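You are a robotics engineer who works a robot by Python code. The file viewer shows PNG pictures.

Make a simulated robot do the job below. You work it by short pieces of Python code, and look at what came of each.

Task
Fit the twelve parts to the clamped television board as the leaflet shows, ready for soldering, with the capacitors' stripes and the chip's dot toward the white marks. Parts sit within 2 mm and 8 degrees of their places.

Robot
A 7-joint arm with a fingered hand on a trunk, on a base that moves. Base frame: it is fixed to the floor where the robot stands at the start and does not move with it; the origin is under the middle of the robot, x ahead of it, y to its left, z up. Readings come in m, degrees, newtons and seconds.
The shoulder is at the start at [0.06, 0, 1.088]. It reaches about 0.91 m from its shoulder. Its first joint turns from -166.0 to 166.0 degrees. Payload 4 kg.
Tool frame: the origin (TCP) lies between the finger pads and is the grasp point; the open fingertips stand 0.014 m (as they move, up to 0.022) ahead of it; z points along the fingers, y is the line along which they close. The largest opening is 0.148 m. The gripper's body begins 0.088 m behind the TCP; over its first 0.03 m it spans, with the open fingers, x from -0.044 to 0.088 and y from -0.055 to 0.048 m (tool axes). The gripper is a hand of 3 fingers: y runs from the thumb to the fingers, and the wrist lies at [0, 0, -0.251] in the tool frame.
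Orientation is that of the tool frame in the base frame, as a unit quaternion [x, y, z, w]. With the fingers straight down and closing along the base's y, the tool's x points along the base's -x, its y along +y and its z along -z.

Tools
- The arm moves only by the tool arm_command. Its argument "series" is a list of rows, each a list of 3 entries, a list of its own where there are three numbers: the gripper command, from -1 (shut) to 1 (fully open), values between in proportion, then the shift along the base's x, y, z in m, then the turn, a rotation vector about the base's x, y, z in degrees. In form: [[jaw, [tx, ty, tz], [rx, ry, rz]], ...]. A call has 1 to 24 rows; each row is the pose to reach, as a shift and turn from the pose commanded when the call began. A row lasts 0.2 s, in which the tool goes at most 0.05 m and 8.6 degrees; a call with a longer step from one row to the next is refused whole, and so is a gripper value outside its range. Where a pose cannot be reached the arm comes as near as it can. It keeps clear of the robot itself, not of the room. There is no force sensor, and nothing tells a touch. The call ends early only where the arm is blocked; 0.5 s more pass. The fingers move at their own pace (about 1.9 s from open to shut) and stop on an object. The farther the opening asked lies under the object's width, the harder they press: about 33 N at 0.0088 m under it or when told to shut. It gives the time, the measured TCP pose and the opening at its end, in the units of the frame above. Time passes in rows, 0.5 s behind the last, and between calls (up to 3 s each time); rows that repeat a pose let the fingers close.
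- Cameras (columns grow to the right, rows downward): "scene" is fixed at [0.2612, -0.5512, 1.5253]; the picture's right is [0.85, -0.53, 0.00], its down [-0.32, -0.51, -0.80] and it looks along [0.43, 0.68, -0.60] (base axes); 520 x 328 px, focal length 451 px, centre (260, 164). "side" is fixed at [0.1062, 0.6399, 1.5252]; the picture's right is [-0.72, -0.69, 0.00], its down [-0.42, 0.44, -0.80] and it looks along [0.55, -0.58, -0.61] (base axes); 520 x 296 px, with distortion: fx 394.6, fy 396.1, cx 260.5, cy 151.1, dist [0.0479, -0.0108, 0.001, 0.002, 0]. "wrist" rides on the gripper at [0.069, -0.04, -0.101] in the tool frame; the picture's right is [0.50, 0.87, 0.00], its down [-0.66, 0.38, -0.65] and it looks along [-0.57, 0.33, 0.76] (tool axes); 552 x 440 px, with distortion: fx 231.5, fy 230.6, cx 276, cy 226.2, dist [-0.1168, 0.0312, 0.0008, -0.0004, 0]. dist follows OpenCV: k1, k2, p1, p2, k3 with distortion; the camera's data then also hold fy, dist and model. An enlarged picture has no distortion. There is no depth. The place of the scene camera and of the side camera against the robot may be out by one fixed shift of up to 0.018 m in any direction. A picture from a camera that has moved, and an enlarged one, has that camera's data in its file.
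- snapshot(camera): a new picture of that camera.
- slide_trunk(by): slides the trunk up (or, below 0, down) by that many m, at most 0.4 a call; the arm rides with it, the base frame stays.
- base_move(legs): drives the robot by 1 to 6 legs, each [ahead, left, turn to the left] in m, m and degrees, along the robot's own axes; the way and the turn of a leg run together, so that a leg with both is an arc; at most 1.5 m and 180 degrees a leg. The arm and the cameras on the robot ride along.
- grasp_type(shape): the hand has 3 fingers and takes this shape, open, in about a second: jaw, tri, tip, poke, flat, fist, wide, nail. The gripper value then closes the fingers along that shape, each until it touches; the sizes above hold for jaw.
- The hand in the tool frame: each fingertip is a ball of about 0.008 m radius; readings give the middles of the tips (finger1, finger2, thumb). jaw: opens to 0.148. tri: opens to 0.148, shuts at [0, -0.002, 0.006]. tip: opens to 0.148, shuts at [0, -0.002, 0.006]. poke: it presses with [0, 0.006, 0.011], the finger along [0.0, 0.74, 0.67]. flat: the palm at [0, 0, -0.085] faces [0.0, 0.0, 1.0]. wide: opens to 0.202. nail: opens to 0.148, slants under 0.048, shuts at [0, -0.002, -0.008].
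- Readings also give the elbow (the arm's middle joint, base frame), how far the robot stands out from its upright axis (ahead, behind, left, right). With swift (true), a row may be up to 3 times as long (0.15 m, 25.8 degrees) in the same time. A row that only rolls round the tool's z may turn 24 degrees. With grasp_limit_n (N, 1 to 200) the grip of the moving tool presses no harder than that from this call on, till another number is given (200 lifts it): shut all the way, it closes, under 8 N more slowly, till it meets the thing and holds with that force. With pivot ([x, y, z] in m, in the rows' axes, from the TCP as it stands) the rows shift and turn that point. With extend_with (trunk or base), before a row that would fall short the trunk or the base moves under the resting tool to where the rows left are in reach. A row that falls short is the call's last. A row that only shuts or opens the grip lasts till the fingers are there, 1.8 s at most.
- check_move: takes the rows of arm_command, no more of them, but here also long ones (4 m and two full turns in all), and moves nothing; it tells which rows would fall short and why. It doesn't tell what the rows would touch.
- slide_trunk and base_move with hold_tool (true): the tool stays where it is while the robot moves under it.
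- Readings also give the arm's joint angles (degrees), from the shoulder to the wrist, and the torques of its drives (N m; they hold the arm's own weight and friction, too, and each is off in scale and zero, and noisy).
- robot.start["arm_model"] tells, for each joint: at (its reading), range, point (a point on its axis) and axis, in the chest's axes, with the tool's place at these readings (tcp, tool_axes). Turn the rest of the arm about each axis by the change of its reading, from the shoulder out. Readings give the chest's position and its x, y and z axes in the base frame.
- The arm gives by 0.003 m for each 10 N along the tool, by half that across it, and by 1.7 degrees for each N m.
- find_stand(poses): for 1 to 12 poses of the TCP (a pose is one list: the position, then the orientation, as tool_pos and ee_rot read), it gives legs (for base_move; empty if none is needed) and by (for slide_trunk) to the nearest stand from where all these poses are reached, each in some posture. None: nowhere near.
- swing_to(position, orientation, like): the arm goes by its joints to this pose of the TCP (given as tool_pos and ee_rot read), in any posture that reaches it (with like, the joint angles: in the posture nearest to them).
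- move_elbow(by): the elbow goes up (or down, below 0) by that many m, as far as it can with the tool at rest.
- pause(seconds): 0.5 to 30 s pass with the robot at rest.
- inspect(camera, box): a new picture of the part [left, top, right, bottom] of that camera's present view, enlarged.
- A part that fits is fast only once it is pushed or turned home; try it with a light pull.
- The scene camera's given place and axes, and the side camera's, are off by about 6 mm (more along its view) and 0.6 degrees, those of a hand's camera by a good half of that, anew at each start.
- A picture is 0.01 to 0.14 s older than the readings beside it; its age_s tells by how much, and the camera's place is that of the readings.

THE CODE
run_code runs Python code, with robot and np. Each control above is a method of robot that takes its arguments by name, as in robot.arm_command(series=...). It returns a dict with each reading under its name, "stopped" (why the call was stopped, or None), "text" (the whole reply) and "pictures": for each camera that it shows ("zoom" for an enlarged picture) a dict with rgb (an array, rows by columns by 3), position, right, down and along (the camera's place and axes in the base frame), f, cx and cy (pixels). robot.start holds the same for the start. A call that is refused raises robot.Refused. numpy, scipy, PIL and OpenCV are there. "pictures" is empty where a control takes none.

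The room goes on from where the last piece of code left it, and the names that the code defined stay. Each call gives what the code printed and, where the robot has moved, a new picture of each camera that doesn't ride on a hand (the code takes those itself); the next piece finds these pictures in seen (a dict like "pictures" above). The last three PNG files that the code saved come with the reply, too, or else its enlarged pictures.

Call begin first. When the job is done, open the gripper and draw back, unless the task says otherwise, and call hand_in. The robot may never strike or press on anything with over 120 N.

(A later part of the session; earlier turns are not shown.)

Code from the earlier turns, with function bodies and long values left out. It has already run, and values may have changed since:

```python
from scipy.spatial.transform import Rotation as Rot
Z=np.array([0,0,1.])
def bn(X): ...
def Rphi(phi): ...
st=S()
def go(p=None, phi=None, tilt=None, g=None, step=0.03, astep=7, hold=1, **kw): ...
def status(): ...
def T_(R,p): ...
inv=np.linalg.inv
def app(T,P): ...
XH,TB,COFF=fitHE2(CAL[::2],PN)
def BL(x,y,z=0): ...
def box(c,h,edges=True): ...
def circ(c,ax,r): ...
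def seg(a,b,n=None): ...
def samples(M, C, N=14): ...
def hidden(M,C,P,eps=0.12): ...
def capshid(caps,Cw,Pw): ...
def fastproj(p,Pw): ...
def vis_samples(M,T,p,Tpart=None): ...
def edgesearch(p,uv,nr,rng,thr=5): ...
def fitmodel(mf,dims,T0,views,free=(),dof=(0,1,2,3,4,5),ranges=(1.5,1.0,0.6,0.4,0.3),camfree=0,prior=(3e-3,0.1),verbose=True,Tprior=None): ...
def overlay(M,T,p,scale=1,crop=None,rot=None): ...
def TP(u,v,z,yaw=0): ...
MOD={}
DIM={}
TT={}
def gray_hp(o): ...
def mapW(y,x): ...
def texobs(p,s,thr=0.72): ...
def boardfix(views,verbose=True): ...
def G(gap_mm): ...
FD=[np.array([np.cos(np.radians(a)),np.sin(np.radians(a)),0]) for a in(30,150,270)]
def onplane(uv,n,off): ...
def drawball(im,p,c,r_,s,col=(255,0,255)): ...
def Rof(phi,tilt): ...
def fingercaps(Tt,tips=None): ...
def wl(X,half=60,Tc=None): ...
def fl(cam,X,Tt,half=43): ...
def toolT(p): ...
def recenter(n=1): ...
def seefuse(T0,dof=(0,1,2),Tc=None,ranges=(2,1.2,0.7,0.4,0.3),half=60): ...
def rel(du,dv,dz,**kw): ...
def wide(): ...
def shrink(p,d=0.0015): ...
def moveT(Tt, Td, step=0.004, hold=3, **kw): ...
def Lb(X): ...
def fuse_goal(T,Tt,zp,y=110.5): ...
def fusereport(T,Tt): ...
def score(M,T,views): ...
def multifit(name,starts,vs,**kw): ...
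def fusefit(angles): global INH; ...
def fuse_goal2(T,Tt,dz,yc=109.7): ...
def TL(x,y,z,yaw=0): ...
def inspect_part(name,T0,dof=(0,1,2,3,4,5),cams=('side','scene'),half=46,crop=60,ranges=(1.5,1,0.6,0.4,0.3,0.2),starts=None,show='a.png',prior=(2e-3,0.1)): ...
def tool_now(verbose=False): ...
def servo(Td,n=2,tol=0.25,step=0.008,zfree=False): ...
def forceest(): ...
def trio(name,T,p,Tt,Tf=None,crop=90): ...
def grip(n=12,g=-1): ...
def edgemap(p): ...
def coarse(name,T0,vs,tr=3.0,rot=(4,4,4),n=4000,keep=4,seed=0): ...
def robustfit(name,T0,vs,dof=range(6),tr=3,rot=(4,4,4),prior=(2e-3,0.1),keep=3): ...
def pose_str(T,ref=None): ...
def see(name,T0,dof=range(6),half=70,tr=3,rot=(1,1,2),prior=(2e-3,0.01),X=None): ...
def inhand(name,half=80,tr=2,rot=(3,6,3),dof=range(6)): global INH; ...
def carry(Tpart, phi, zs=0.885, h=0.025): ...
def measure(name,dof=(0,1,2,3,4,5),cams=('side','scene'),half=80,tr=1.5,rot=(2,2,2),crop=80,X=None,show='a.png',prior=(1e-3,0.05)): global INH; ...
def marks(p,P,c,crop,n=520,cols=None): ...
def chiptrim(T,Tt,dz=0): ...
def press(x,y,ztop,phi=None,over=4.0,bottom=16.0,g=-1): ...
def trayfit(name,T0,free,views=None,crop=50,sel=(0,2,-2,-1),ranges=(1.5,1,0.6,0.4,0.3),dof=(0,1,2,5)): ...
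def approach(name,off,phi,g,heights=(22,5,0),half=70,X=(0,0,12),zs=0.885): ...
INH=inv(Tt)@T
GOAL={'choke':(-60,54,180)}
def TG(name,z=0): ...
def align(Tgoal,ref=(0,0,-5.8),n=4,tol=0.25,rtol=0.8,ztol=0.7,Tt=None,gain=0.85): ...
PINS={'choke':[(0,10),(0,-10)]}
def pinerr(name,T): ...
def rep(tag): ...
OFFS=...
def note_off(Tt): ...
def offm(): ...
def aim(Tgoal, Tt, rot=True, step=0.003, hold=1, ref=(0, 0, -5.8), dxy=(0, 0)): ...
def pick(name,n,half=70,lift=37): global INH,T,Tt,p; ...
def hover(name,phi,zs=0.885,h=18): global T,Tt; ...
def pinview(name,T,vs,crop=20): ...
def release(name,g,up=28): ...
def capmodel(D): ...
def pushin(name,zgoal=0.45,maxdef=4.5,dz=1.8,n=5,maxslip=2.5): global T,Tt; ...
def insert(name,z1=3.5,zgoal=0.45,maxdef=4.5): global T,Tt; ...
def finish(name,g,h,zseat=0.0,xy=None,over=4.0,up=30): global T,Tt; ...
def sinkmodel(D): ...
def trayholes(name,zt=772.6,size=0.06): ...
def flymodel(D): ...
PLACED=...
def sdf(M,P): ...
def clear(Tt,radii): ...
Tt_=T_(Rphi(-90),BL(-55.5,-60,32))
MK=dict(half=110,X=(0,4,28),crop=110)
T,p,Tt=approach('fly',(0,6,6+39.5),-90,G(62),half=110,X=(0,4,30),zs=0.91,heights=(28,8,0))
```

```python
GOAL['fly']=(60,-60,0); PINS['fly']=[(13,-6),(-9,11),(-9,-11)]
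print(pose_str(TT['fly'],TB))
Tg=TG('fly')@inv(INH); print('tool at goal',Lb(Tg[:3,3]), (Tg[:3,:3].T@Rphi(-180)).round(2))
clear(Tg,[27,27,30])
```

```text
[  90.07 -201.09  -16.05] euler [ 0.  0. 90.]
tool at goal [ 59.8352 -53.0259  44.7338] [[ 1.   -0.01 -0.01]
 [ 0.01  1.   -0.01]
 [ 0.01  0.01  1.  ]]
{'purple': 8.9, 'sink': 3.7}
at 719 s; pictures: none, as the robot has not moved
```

```python
hover('fly',-180,zs=0.91,h=22)
```

```text
tcp bench [0.807  0.0082 0.8552] cmd [0.8068 0.0088 0.8554] phi -179.85 zaxis [-0.0023 -0.0017 -1.    ] gap 0.0422 J [-39.8, 54.4, -44.4, 87.2, 42.9, 56.6, 73.1] t 724.3
score [0.6816 0.6888 0.9151]
in hand [-0.18  6.71 45.53] euler [-179.05   -0.19   -0.16] | on board [ 59.44 -58.56  21.31] euler [0.87 0.34 0.27]
score [0.6408 0.4672 0.8679]
in hand [-0.14  6.65 45.37] euler [-179.05   -0.29   -0.07] | on board [ 59.14 -59.44  12.49] euler [ 0.26 -0.06 -0.13]
score [0.6116 0.7042 0.8683]
in hand [-0.19  6.69 45.45] euler [-179.15   -0.2    -0.12] | on board [ 59.98 -61.16  11.47] euler [-0.29 -0.05 -0.14]
score [0.6205 0.623  0.8476]
in hand [-0.13  6.66 45.45] euler [-179.03   -0.2    -0.15] | on board [ 59.43 -59.8    9.48] euler [-0.16 -0.04 -0.09]
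pin tips vs holes [[-0.57, 0.16, 3.71], [-0.55, 0.2, 3.65], [-0.58, 0.2, 3.71]]
offsets [[-0.11, 1.24, 0.1], [-1.12, 1.53, -0.54], [-0.54, 0.43, 0.31], [-1.22, 1.45, 0.1]]
at 726 s; pictures: scene, side, a.png
```

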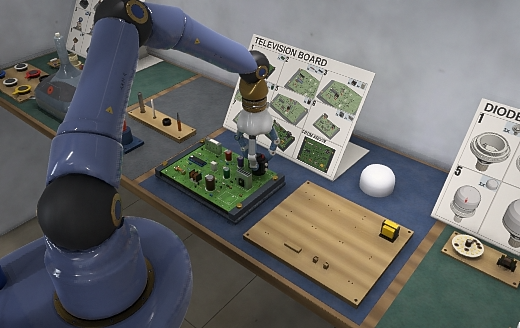

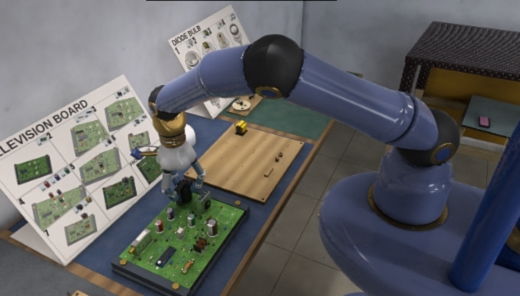

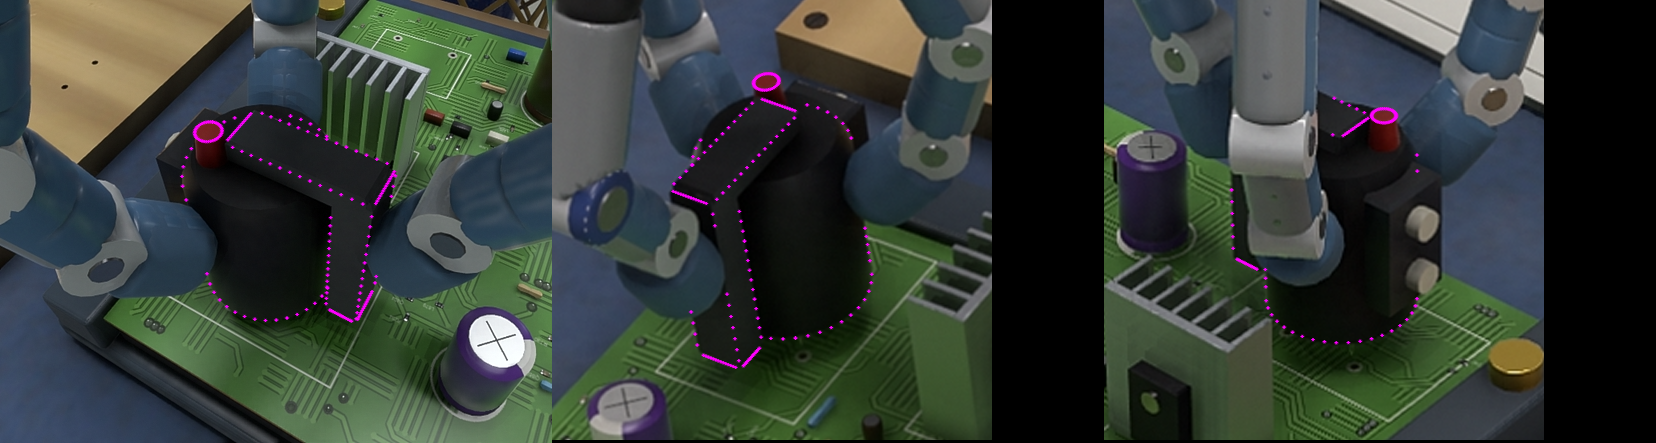

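```python
ok=insert('fly'); print(ok); status()
```

```text
score [0.6737 0.6409 0.8896]
in hand [-0.12  6.97 45.42] euler [-179.85   -0.29   -0.12] | on board [ 60.06 -60.11   4.13] euler [-0.95  0.03 -0.13]
pin tips vs holes [[0.05, -0.24, -1.58], [0.08, -0.19, -1.85], [0.04, -0.19, -1.49]]
off [-0.71  1.33  0.59]
score [0.6576 0.6381 0.8833]
in hand [-0.19  6.84 45.5 ] euler [-179.63   -0.31   -0.21] | on board [ 60.29 -60.5    1.57] euler [-0.7   0.04 -0.03]
off [-0.41  0.77 -0.08]
score [0.6825 0.6911 0.9031]
in hand [-0.2   6.92 45.55] euler [-179.72   -0.27   -0.19] | on board [ 60.5  -60.48   0.58] euler [-0.84  0.   -0.05]
off [-0.21  0.92  0.77]
score [0.6849 0.6501 0.8928]
in hand [-0.28  6.91 45.39] euler [-179.61   -0.32   -0.11] | on board [ 60.54 -60.37   0.16] euler [-0.72  0.05 -0.13]
off [-0.08  1.01  2.  ]
pin tips vs holes [[0.52, -0.48, -5.57], [0.56, -0.43, -5.77], [0.51, -0.43, -5.49]]
True
tcp bench [0.8073 0.0087 0.8344] cmd [0.8076 0.0082 0.8321] phi 179.80 zaxis [ 0.0031 -0.0187 -0.9998] gap 0.0415 J [-39.7, 56.7, -43.4, 87.3, 43.6, 54.0, 73.5] t 731.0
at 731 s; pictures: scene, side, a.png
```

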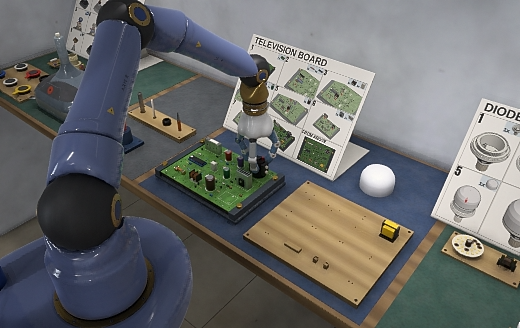

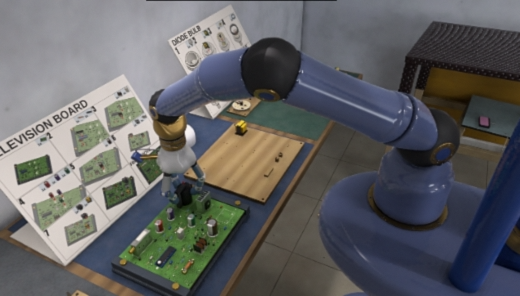

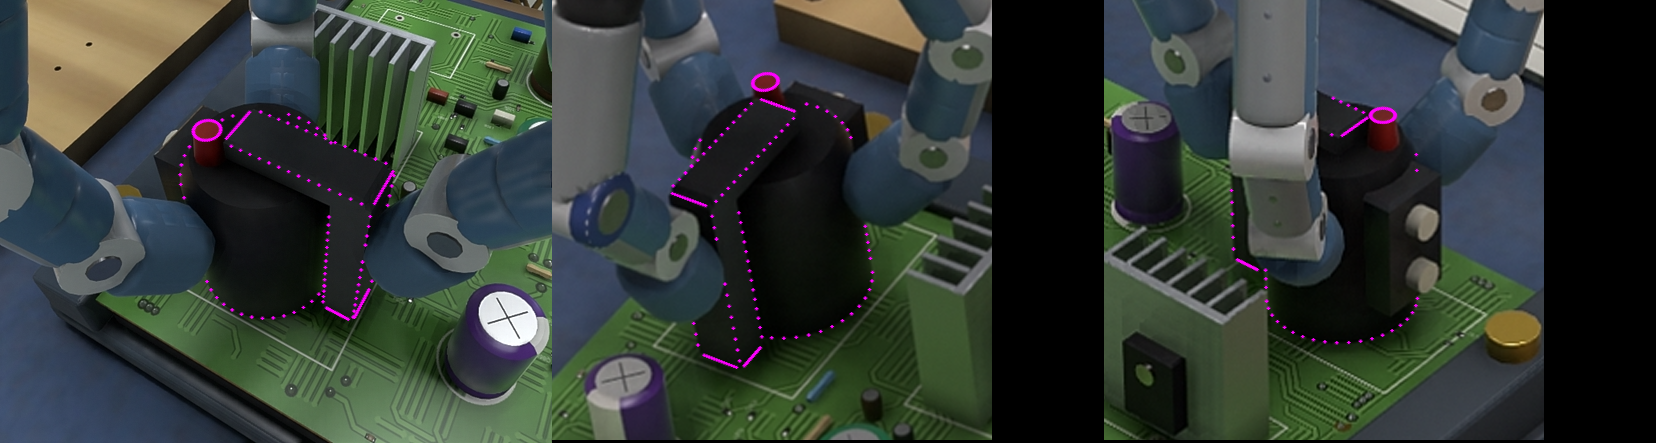

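```python
clear(Tt,[32,32,32])
d=Lb(Tt[:3,3])-Lb(st.p)-np.mean(OFFS[-10:],0)
rel(0,0,max(0,d[2]-0.8),hold=0)
go(g=G(48),hold=5); print(st.r['finger_gap'],np.array(st.r['fingertips']).ravel()*1000)
Tt=tool_now(); print(Lb(Tt[:3,3]))
rel(0,0,45,step=0.005,hold=2)
T,Tt=inspect_part('fly',TG('fly',0),half=110,crop=110,ranges=(1,0.6,0.4,0.3,0.2),starts=[TG('fly',z) for z in(0,1,2)])
```

```text
{'purple': 7.1, 'sink': 1.6}
0.0457 [ 25.5  16.6   5.9 -25.2  15.7   5.3  -0.6 -31.8   4.7]
[ 60.6387 -52.4808  45.2743]
boardfix n 245 err 0.038 tool shift mm [ 1.23 -0.66  1.02] rot [-0.01 -0.05 -0.01]
score [0.6556 0.6825 0.8507]
fly on board [ 60.41 -60.15  -0.07] euler [ 0.13 -0.02 -0.42]
at 736 s; pictures: scene, side, a.png
```

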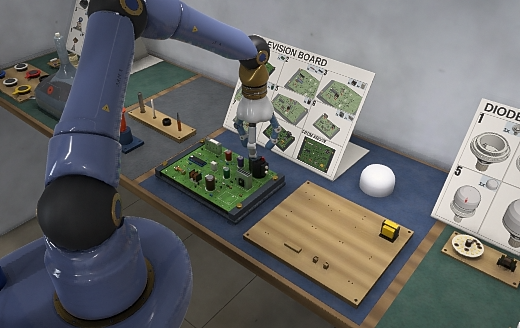

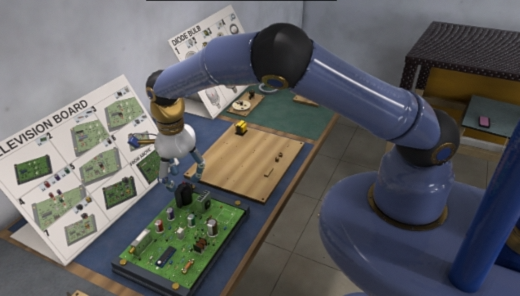

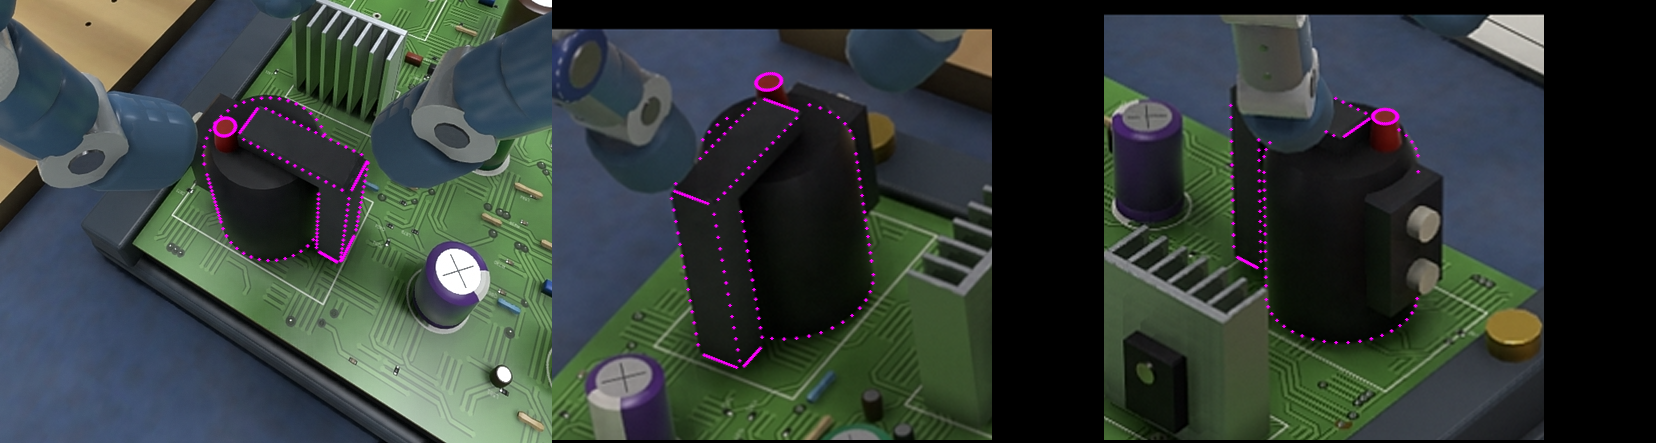

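```python
press(60.3,-53.5,56.2,over=4.0,bottom=16.4)
go(g=G(45),hold=4)
T,Tt=inspect_part('fly',TG('fly',0),half=110,crop=110,ranges=(1,0.6,0.4,0.3,0.2),starts=[TG('fly',z) for z in(0,1,2)])
print(PLACED.keys())
```

```text
pressed: tool [ 59.68 -54.02  73.59] wanted z 68.6 tips [6.2 6.5 4.7]
boardfix n 221 err 0.036 tool shift mm [0.05 0.46 1.29] rot [-0.03 -0.07 -0.04]
score [0.6981 0.6884 0.8585]
fly on board [ 59.99 -59.96   0.1 ] euler [ 0.13 -0.03 -0.47]
dict_keys(['fuse', 'chip', 'choke', 'xtal', 'red', 'purple', 'green', 'brown', 'sink', 'tuner'])
at 744 s; pictures: scene, side, a.png
```

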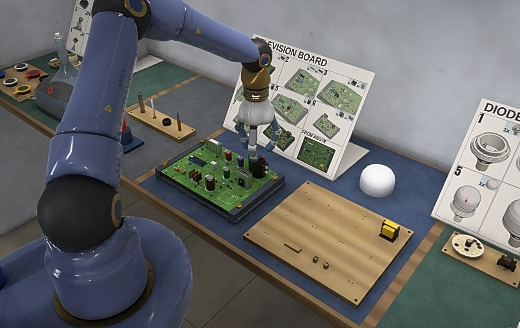

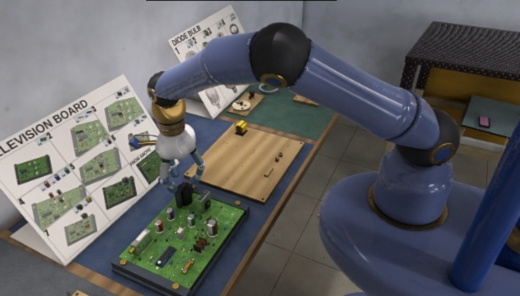

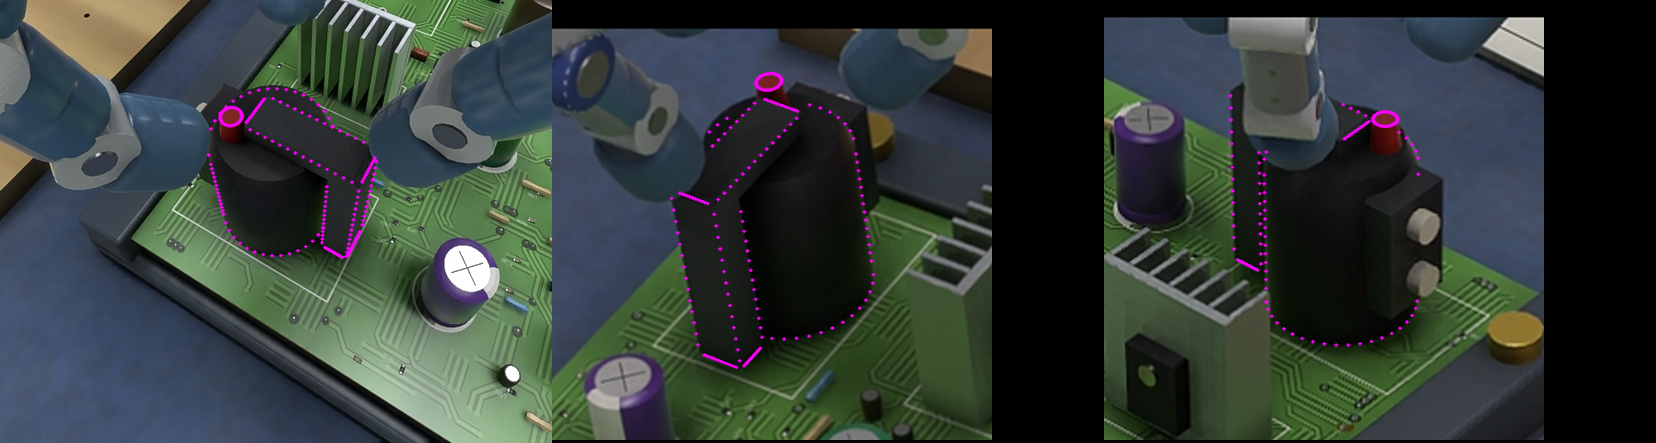

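```python
PLACED['fly']=T.copy()
print(pose_str(TT['yellow'],TB), bn(TT['yellow'][:3,3]))
off=np.array((0,-4.75,32))*1e-3; R=Rphi(-270); pg=TT['yellow'][:3,3]-R@off; print(pg, bn(pg))
go(np.r_[st.p[:2],0.92],step=0.015,hold=1); status()
Rc=Rphi(st.phi)
rows=[[0,(np.r_[pg[:2],0.92]-st.p).tolist(),Rot.from_matrix(R@Rc.T).as_rotvec(degrees=True).tolist()],[0,(pg-st.p).tolist(),Rot.from_matrix(R@Rc.T).as_rotvec(degrees=True).tolist()]]
print(rows); print(robot.check_move(series=rows)['text'])
```

```text
[  89.92 -423.11  -16.05] euler [   0.      0.   -179.73] [ 0.8369 -0.3613  0.7726]
[ 0.9028 -0.0896  0.8046] [ 0.8322 -0.3613  0.8046]
tcp bench [0.8064 0.008  0.9191] cmd [0.8073 0.0072 0.92  ] phi 179.92 zaxis [-0.0003 -0.002  -1.    ] gap 0.0451 J [-41.5, 48.8, -48.2, 85.5, 38.8, 63.3, 75.9] t 745.4
[[0, [0.1363739125310497, -0.34326438546152094, 0.0], [0.0, 0.0, -89.99657210474139]], [0, [0.1363739125310497, -0.34326438546152094, -0.11539999999999995], [0.0, 0.0, -89.99657210474139]]]
every row is in reach
fingertips at the last pose, as now bent (base frame): [[0.896, -0.119, 0.799], [0.88, -0.069, 0.799], [0.93, -0.08, 0.799]]
at 745 s; pictures: scene, side
```

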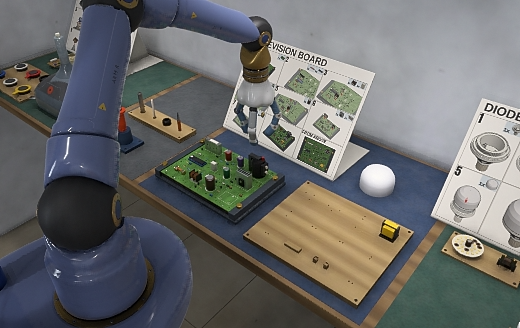

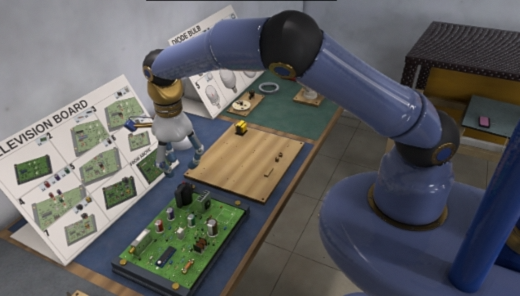

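```python
print([j['range'] for j in robot.start['arm_model']['joints']] if 'joints' in robot.start['arm_model'] else robot.start['arm_model'])
T,p,Tt=approach('yellow',(0,-4.75,32),-270,G(58),heights=(35,8,0),half=90,X=(0,0,19),zs=0.92)
print(pose_str(T,Tt)); status()
```

```text
{'at': [31.88, -8.22, -7.0, 123.15, -1.1, 65.01, -128.35], 'range': [[-164.0, 164.0], [-84.0, 118.0], [-147.0, 147.0], [2.0, 147.0], [-164.0, 164.0], [-115.0, 115.0], [-172.0, 172.0]], 'point': [[0.06, 0.0, -0.1617], [0.06, 0.0, 0.0002], [0.0478, 0.0076, 0.1001], [0.0473, 0.0026, 0.3385], [0.1325, -0.0657, 0.3279], [0.2888, -0.1893, 0.235], [0.2888, -0.1893, 0.165]], 'axis': [[0.0, 0.0, -1.0], [0.5281, 0.8492, 0.0], [-0.1214, 0.0755, 0.9897], [0.6266, 0.7792, 0.0174], [0.7109, -0.5623, -0.4224], [0.6204, 0.7843, 0.0001], [0.0001, 0.0001, -1.0]], 'slides': [False, False, False, False, False, False, False], 'tcp': [0.2889, -0.1893, -0.0157], 'tool_axes': [[-1.0, -0.0001, -0.0001], [-0.0001, 1.0, 0.0001], [0.0001, 0.0001, -1.0]]}
score [0.7145]
yellow world [ 835.87 -360.93  772.4 ] euler [   0.      0.   -179.71] | in tool [ 0.41 -3.9  67.44]
score [0.653]
yellow world [ 836.54 -360.4   772.83] euler [   0.      0.   -179.71] | in tool [-0.5  -5.56 40.91]
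score [0.6582]
yellow world [ 835.86 -360.99  771.98] euler [   0.      0.   -179.71] | in tool [ 0.76 -5.01 31.8 ]
[ 0.76 -5.01 31.8 ] euler [179.97   0.18  89.71]
tcp bench [ 0.8314 -0.3616  0.8042] cmd [ 0.8322 -0.3613  0.8033] phi 90.02 zaxis [ 0.0024 -0.0032 -1.    ] gap 0.0589 J [1.4, 74.6, -55.1, 62.7, 58.2, 68.3, 127.3] t 753.5
at 754 s; pictures: scene, side, a.png
```

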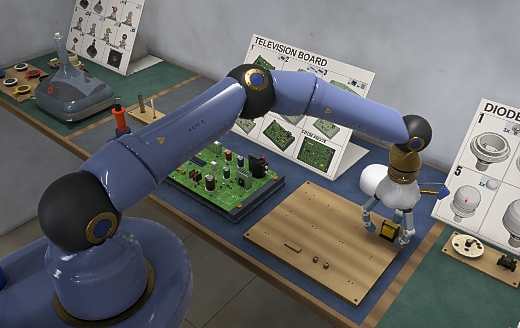

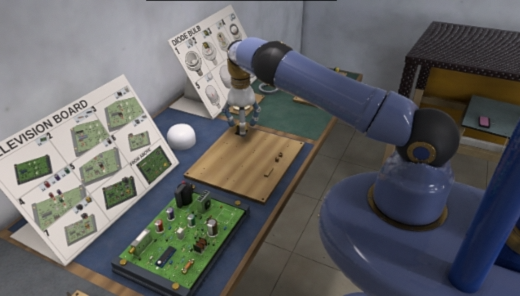

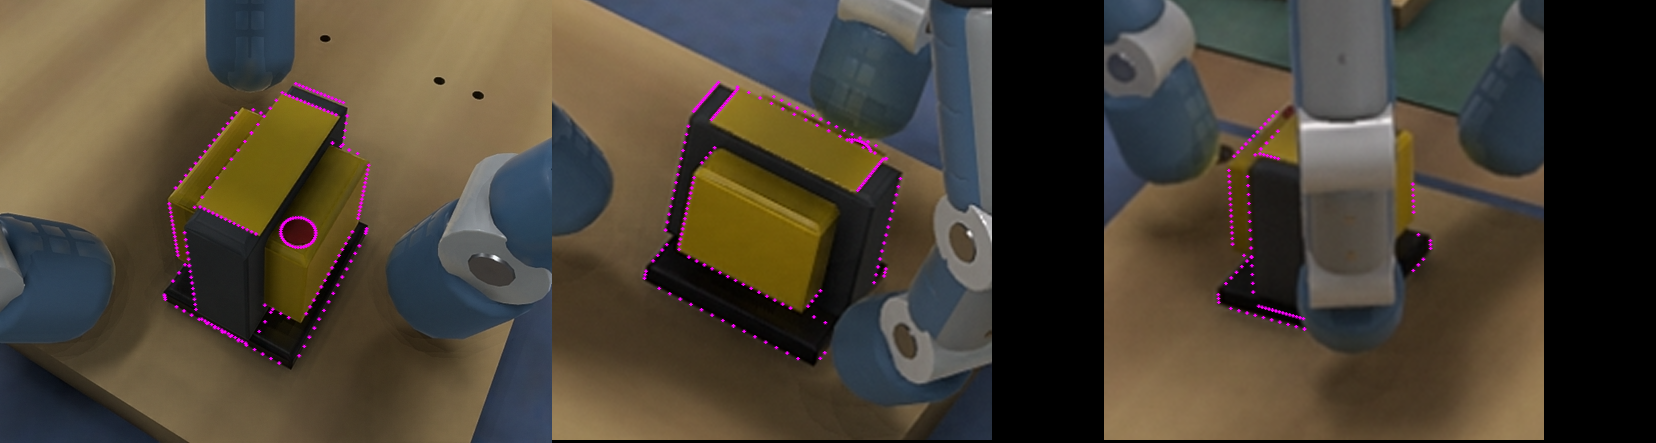

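```python
MK=dict(half=90,X=(0,0,19),crop=90)
pick('yellow',8,half=90,lift=60)
trayholes('yellow'); status()
```

```text
[ 0.76 -5.01 31.8 ] euler [179.97   0.18  89.71]
gap 0.0322 [ 18.3  10.8   6.2 -19.4  11.8   4.7  -0.4 -25.1   6. ]
score [0.6179]
in hand [-0.02 -4.64 31.68] euler [-179.21   -0.11   92.25] tips [ 18.3  10.8   6.2 -19.4  11.8   4.7  -0.4 -25.1   6. ]
score [0.6143]
in hand [ 0.04 -4.04 30.92] euler [-178.95   -0.42   93.99] tips [ 16.8  10.8   5.4 -18.9  11.2   6.7   0.2 -23.5   4.5]
scene [[-12.02, -12.99], [-11.86, 12.99], [12.1, -6.09]]
side [[-12.17, -12.81], [-11.97, 13.12], [11.91, -5.87]]
tcp bench [ 0.8312 -0.3625  0.8638] cmd [ 0.8322 -0.3613  0.8633] phi 90.02 zaxis [ 0.0012 -0.0016 -1.    ] gap 0.0321 J [1.0, 69.2, -56.9, 62.5, 54.9, 73.1, 128.5] t 760.5
at 761 s; pictures: scene, side, a.png, b.png
```

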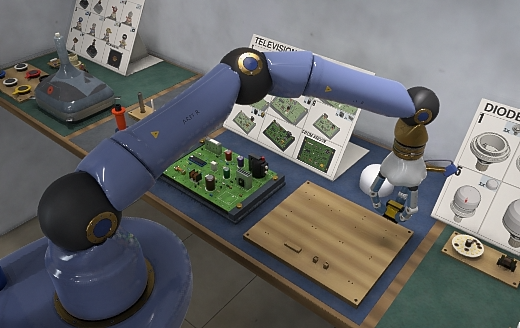

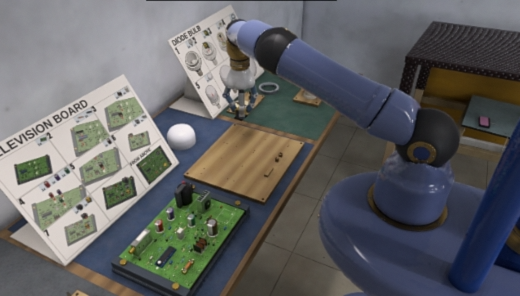

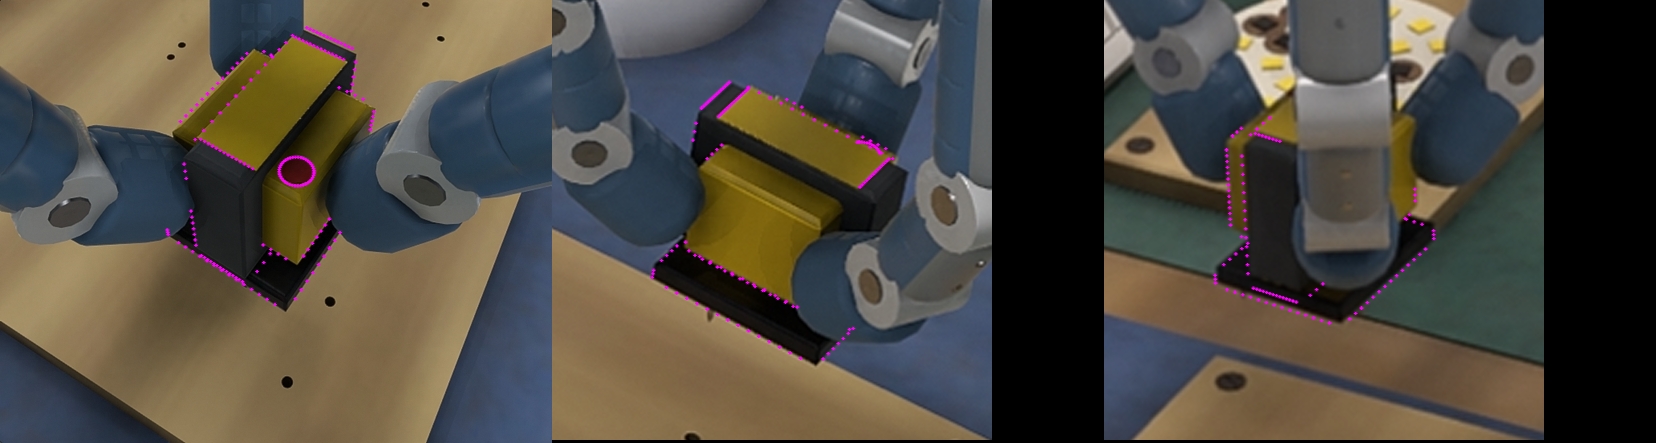

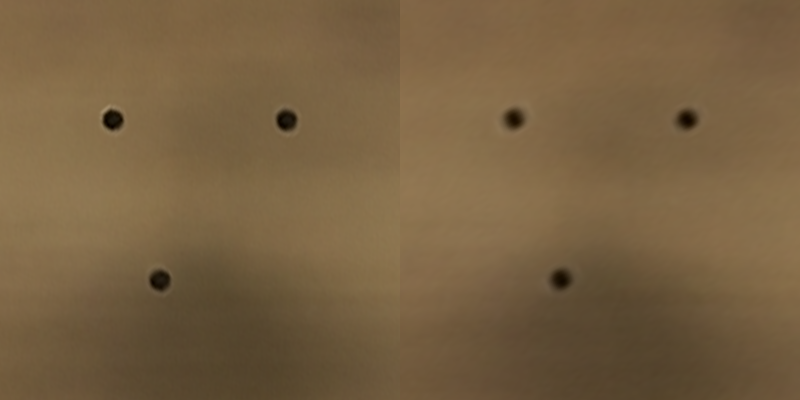

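```python
GOAL['yellow']=(-60,-60,0); PINS['yellow']=[(12,-6),(-12,13),(-12,-13)]
st.r=robot.pause(seconds=2.0)
T,p,Tt=inhand('yellow',half=90,rot=(3,3,3))
Tg=TG('yellow')@inv(INH); print('tool at goal',Lb(Tg[:3,3]), Rot.from_matrix(Tg[:3,:3]@Rphi(-90).T).as_rotvec(degrees=True).round(2))
clear(Tg,[23,23,25]); clear(Tg,[32,32,32])
```

```text
score [0.6066]
in hand [ 0.05 -4.02 30.94] euler [-178.88   -0.48   93.93] tips [ 16.8  10.8   5.4 -18.9  11.2   6.7   0.2 -23.5   4.5]
tool at goal [-56.2409 -59.1654  30.9586] [-0.95 -0.76  3.95]
{'brown': 7.4, 'sink': 18.9}
{'green': 19.5, 'brown': 5.3, 'sink': 18.7}
at 763 s; pictures: scene, side, 1678_zoom.png
```

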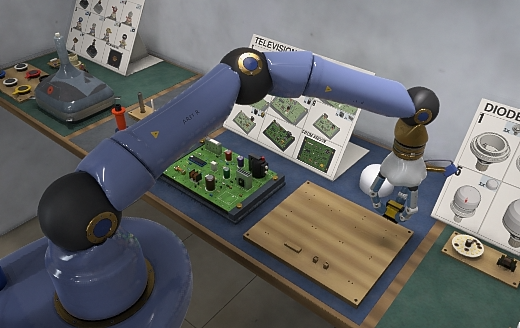

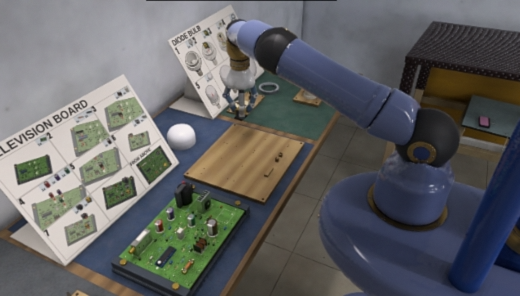

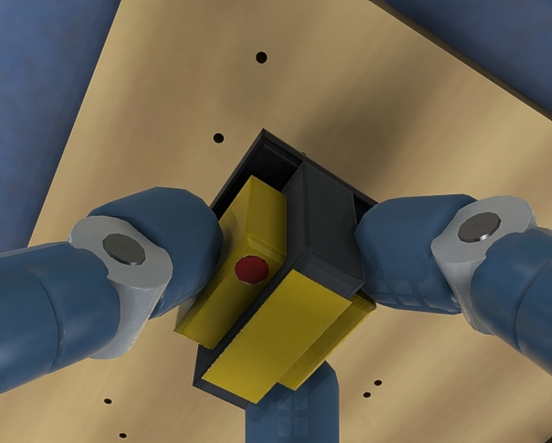

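```python
hover('yellow',-86,zs=0.91,h=22)
```

```text
tcp bench [0.6889 0.0027 0.8426] cmd [0.6907 0.0026 0.8416] phi -86.20 zaxis [-0.0056  0.0007 -1.    ] gap 0.0314 J [-32.9, 35.1, -23.1, 115.7, 23.9, 34.0, -10.1] t 771.8
score [0.6184 0.6108 0.6914]
in hand [-0.04 -3.9  31.03] euler [-178.65   -0.27   95.85] | on board [-61.32 -58.6   22.3 ] euler [ 1.34  0.54 -2.  ]
score [0.6073 0.5387 0.6509]
in hand [ 0.19 -3.88 30.84] euler [-178.6    -0.44   95.04] | on board [-59.71 -60.35  12.59] euler [ 0.29 -0.09  0.96]
score [0.5857 0.5249 0.6669]
in hand [ 0.14 -3.88 31.01] euler [-178.55   -0.3    95.21] | on board [-59.59 -60.44  11.07] euler [ 0.02  0.15 -0.24]
score [0.5765 0.5419 0.6735]
in hand [ 0.37 -3.95 30.99] euler [-178.23   -0.45   95.14] | on board [-59.89 -59.94   9.  ] euler [0.09 0.14 0.16]
pin tips vs holes [[0.11, 0.1, 3.16], [0.06, 0.04, 3.25], [0.13, 0.04, 3.21]]
offsets [[-1.05, 0.87, 0.35], [-0.91, 0.16, -0.22], [-0.42, 0.14, 0.28], [-0.6, 0.36, -0.19]]
at 775 s; pictures: scene, side, a.png
```

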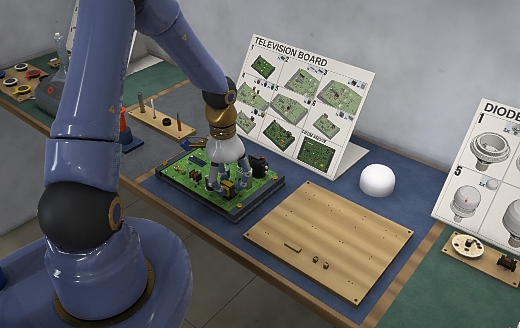

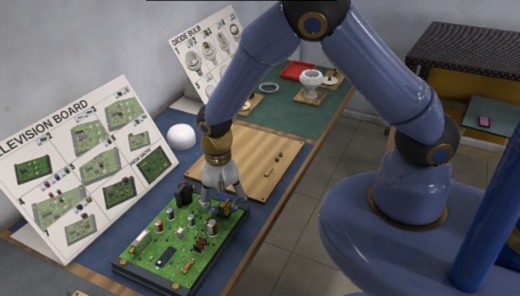

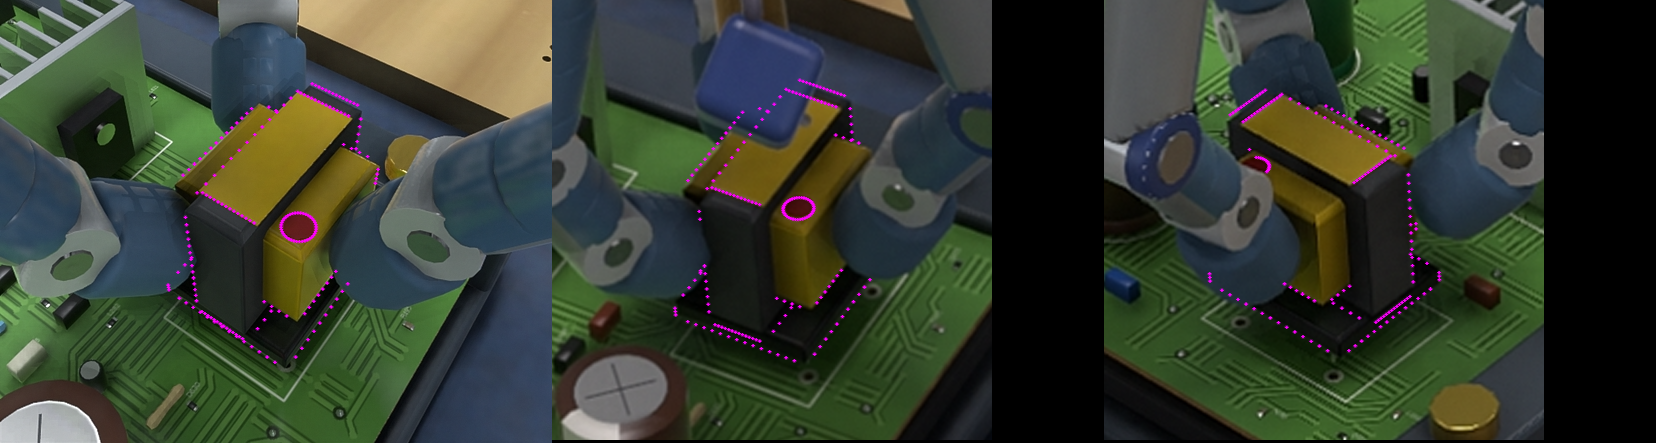

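```python
ok=insert('yellow'); print(ok); status()
```

```text
score [0.6655 0.5559 0.6181]
in hand [ 0.12 -4.02 31.12] euler [-178.46   -0.72   95.02] | on board [-59.65 -59.95   3.84] euler [-0.12  0.44  0.28]
pin tips vs holes [[0.34, 0.09, -2.04], [0.25, -0.02, -1.9], [0.37, -0.02, -1.84]]
off [-0.34  0.68  0.51]
score [0.6594 0.526  0.7003]
in hand [ 0.09 -3.98 31.05] euler [-178.91    0.11   94.55] | on board [-60.   -60.42   1.93] euler [-0.59 -0.4   0.76]
off [-0.75  0.25  0.33]
score [0.6612 0.5818 0.6907]
in hand [ 0.11 -4.06 31.01] euler [-178.82   -0.09   94.58] | on board [-59.87 -60.25   0.27] euler [-0.48 -0.22  0.73]
off [-0.54  0.39  0.44]
pin tips vs holes [[0.22, -0.15, -5.43], [-0.01, -0.46, -5.68], [0.31, -0.45, -5.46]]
True
tcp bench [0.6904 0.0019 0.8201] cmd [0.6915 0.0023 0.8195] phi -84.80 zaxis [ 0.0066 -0.0306 -0.9995] gap 0.0311 J [-34.1, 38.6, -23.4, 115.5, 25.2, 30.9, -11.6] t 778.2
at 778 s; pictures: scene, side, a.png
```

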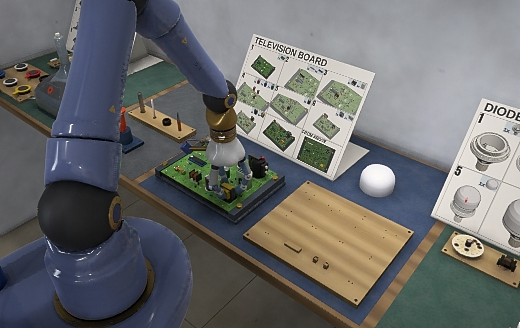

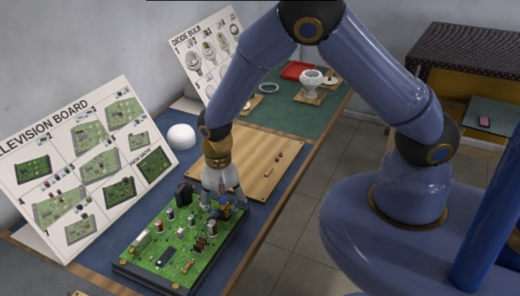

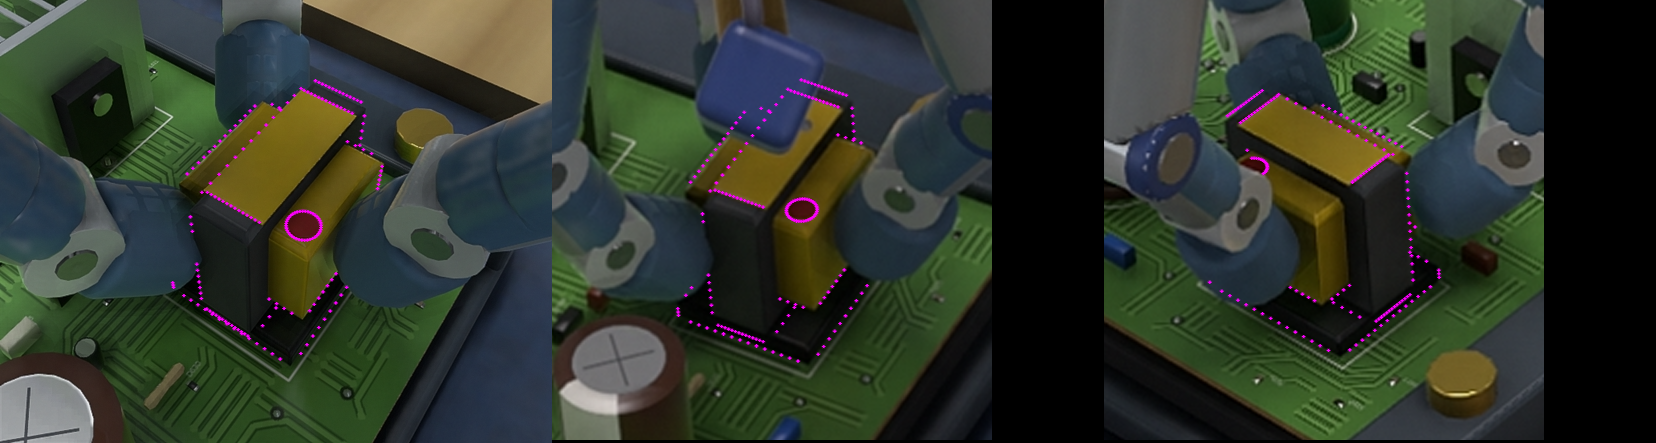

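```python
rel(0,0,-1.2,step=0.001,hold=2)
T,Tt=measure('yellow',tr=1.5,rot=(2,2,2),show=None,**MK)
finish('yellow',G(46),38.0,xy=(-59.0,-60.0),over=3.5,up=36)
PLACED['yellow']=T.copy(); status()
```

```text
score [0.6489 0.5614 0.6781]
in hand [ 0.37 -3.99 30.94] euler [-178.11   -0.66   94.64] | on board [-60.1  -59.86   0.13] euler [0.28 0.37 0.67]
pressed: tool [-59.05 -59.6   54.06] wanted z 50.9 tips [5.8 5.3 4.4]
boardfix n 123 err 0.035 tool shift mm [-0.09  0.8  -0.6 ] rot [ 0.07  0.   -0.05]
score [0.7033 0.6855 0.7234]
yellow on board [-60.09 -60.01   0.22] euler [0.03 0.15 0.11]
tcp bench [0.6869 0.0004 0.8542] cmd [0.6881 0.0009 0.8547] phi -84.70 zaxis [ 0.0016  0.0013 -1.    ] gap 0.0441 J [-33.9, 33.2, -24.3, 116.5, 23.5, 34.8, -11.4] t 791.7
at 792 s; pictures: scene, side, a.png
```

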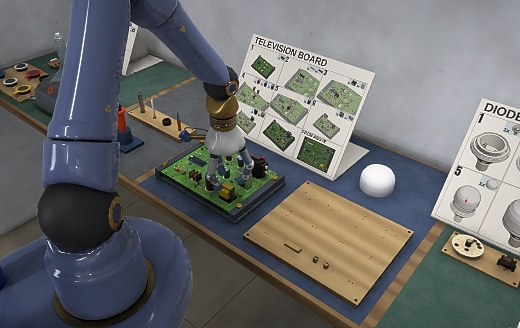

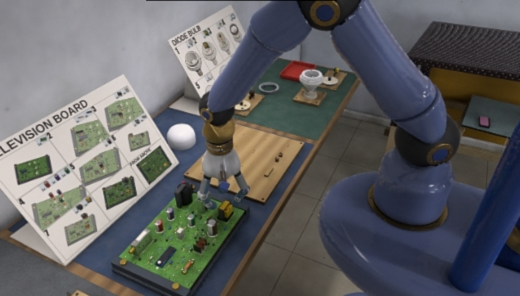

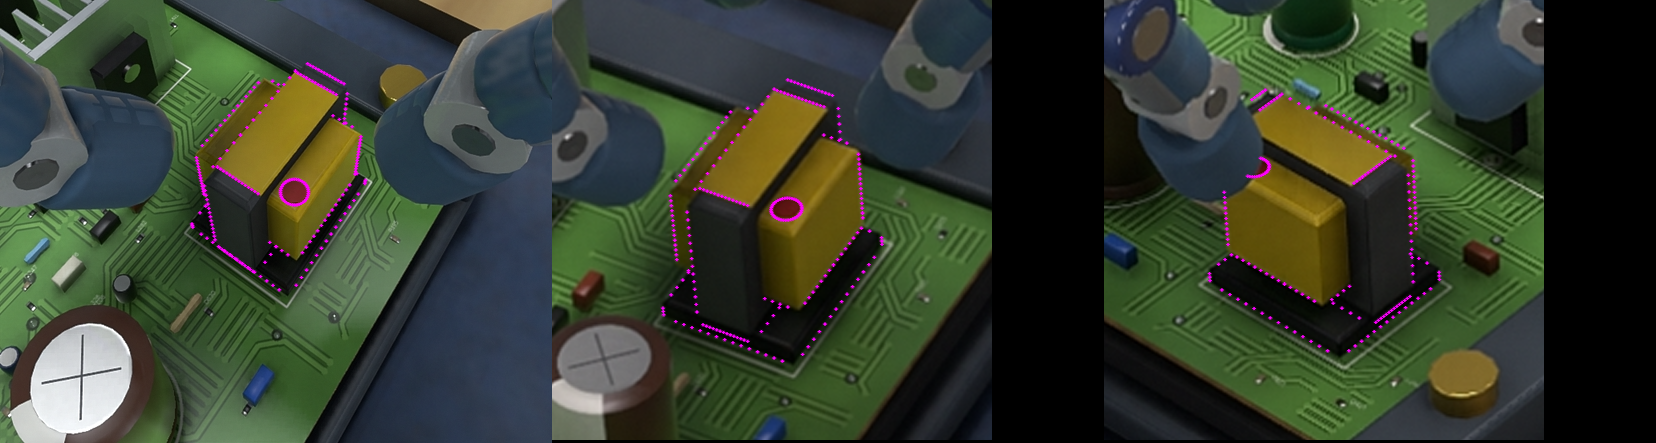

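```python
go(np.r_[st.p[:2],0.93],step=0.015,hold=0)
go(BL(0,20,150),phi=-90,tilt=[0,0,0],g=1,hold=6,step=0.02); status()
from PIL import Image
a=robot.snapshot(camera='wrist')['pictures']['wrist']['rgb']; Image.fromarray(a).resize((1104,880),Image.LANCZOS).save('a.png')
b=robot.inspect(camera='side',box=[0,70,185,270])['pictures']['zoom']['rgb']; Image.fromarray(b).resize((b.shape[1]*3,b.shape[0]*3),Image.LANCZOS).save('b.png')
```

```text
tcp bench [0.745  0.0827 0.9397] cmd [0.7469 0.0818 0.9386] phi -89.98 zaxis [ 0.0016  0.0012 -1.    ] gap 0.1462 J [-42.4, 34.8, -29.1, 95.2, 19.8, 55.1, 6.6] t 796.3
at 796 s; pictures: scene, side, a.png, b.png
```

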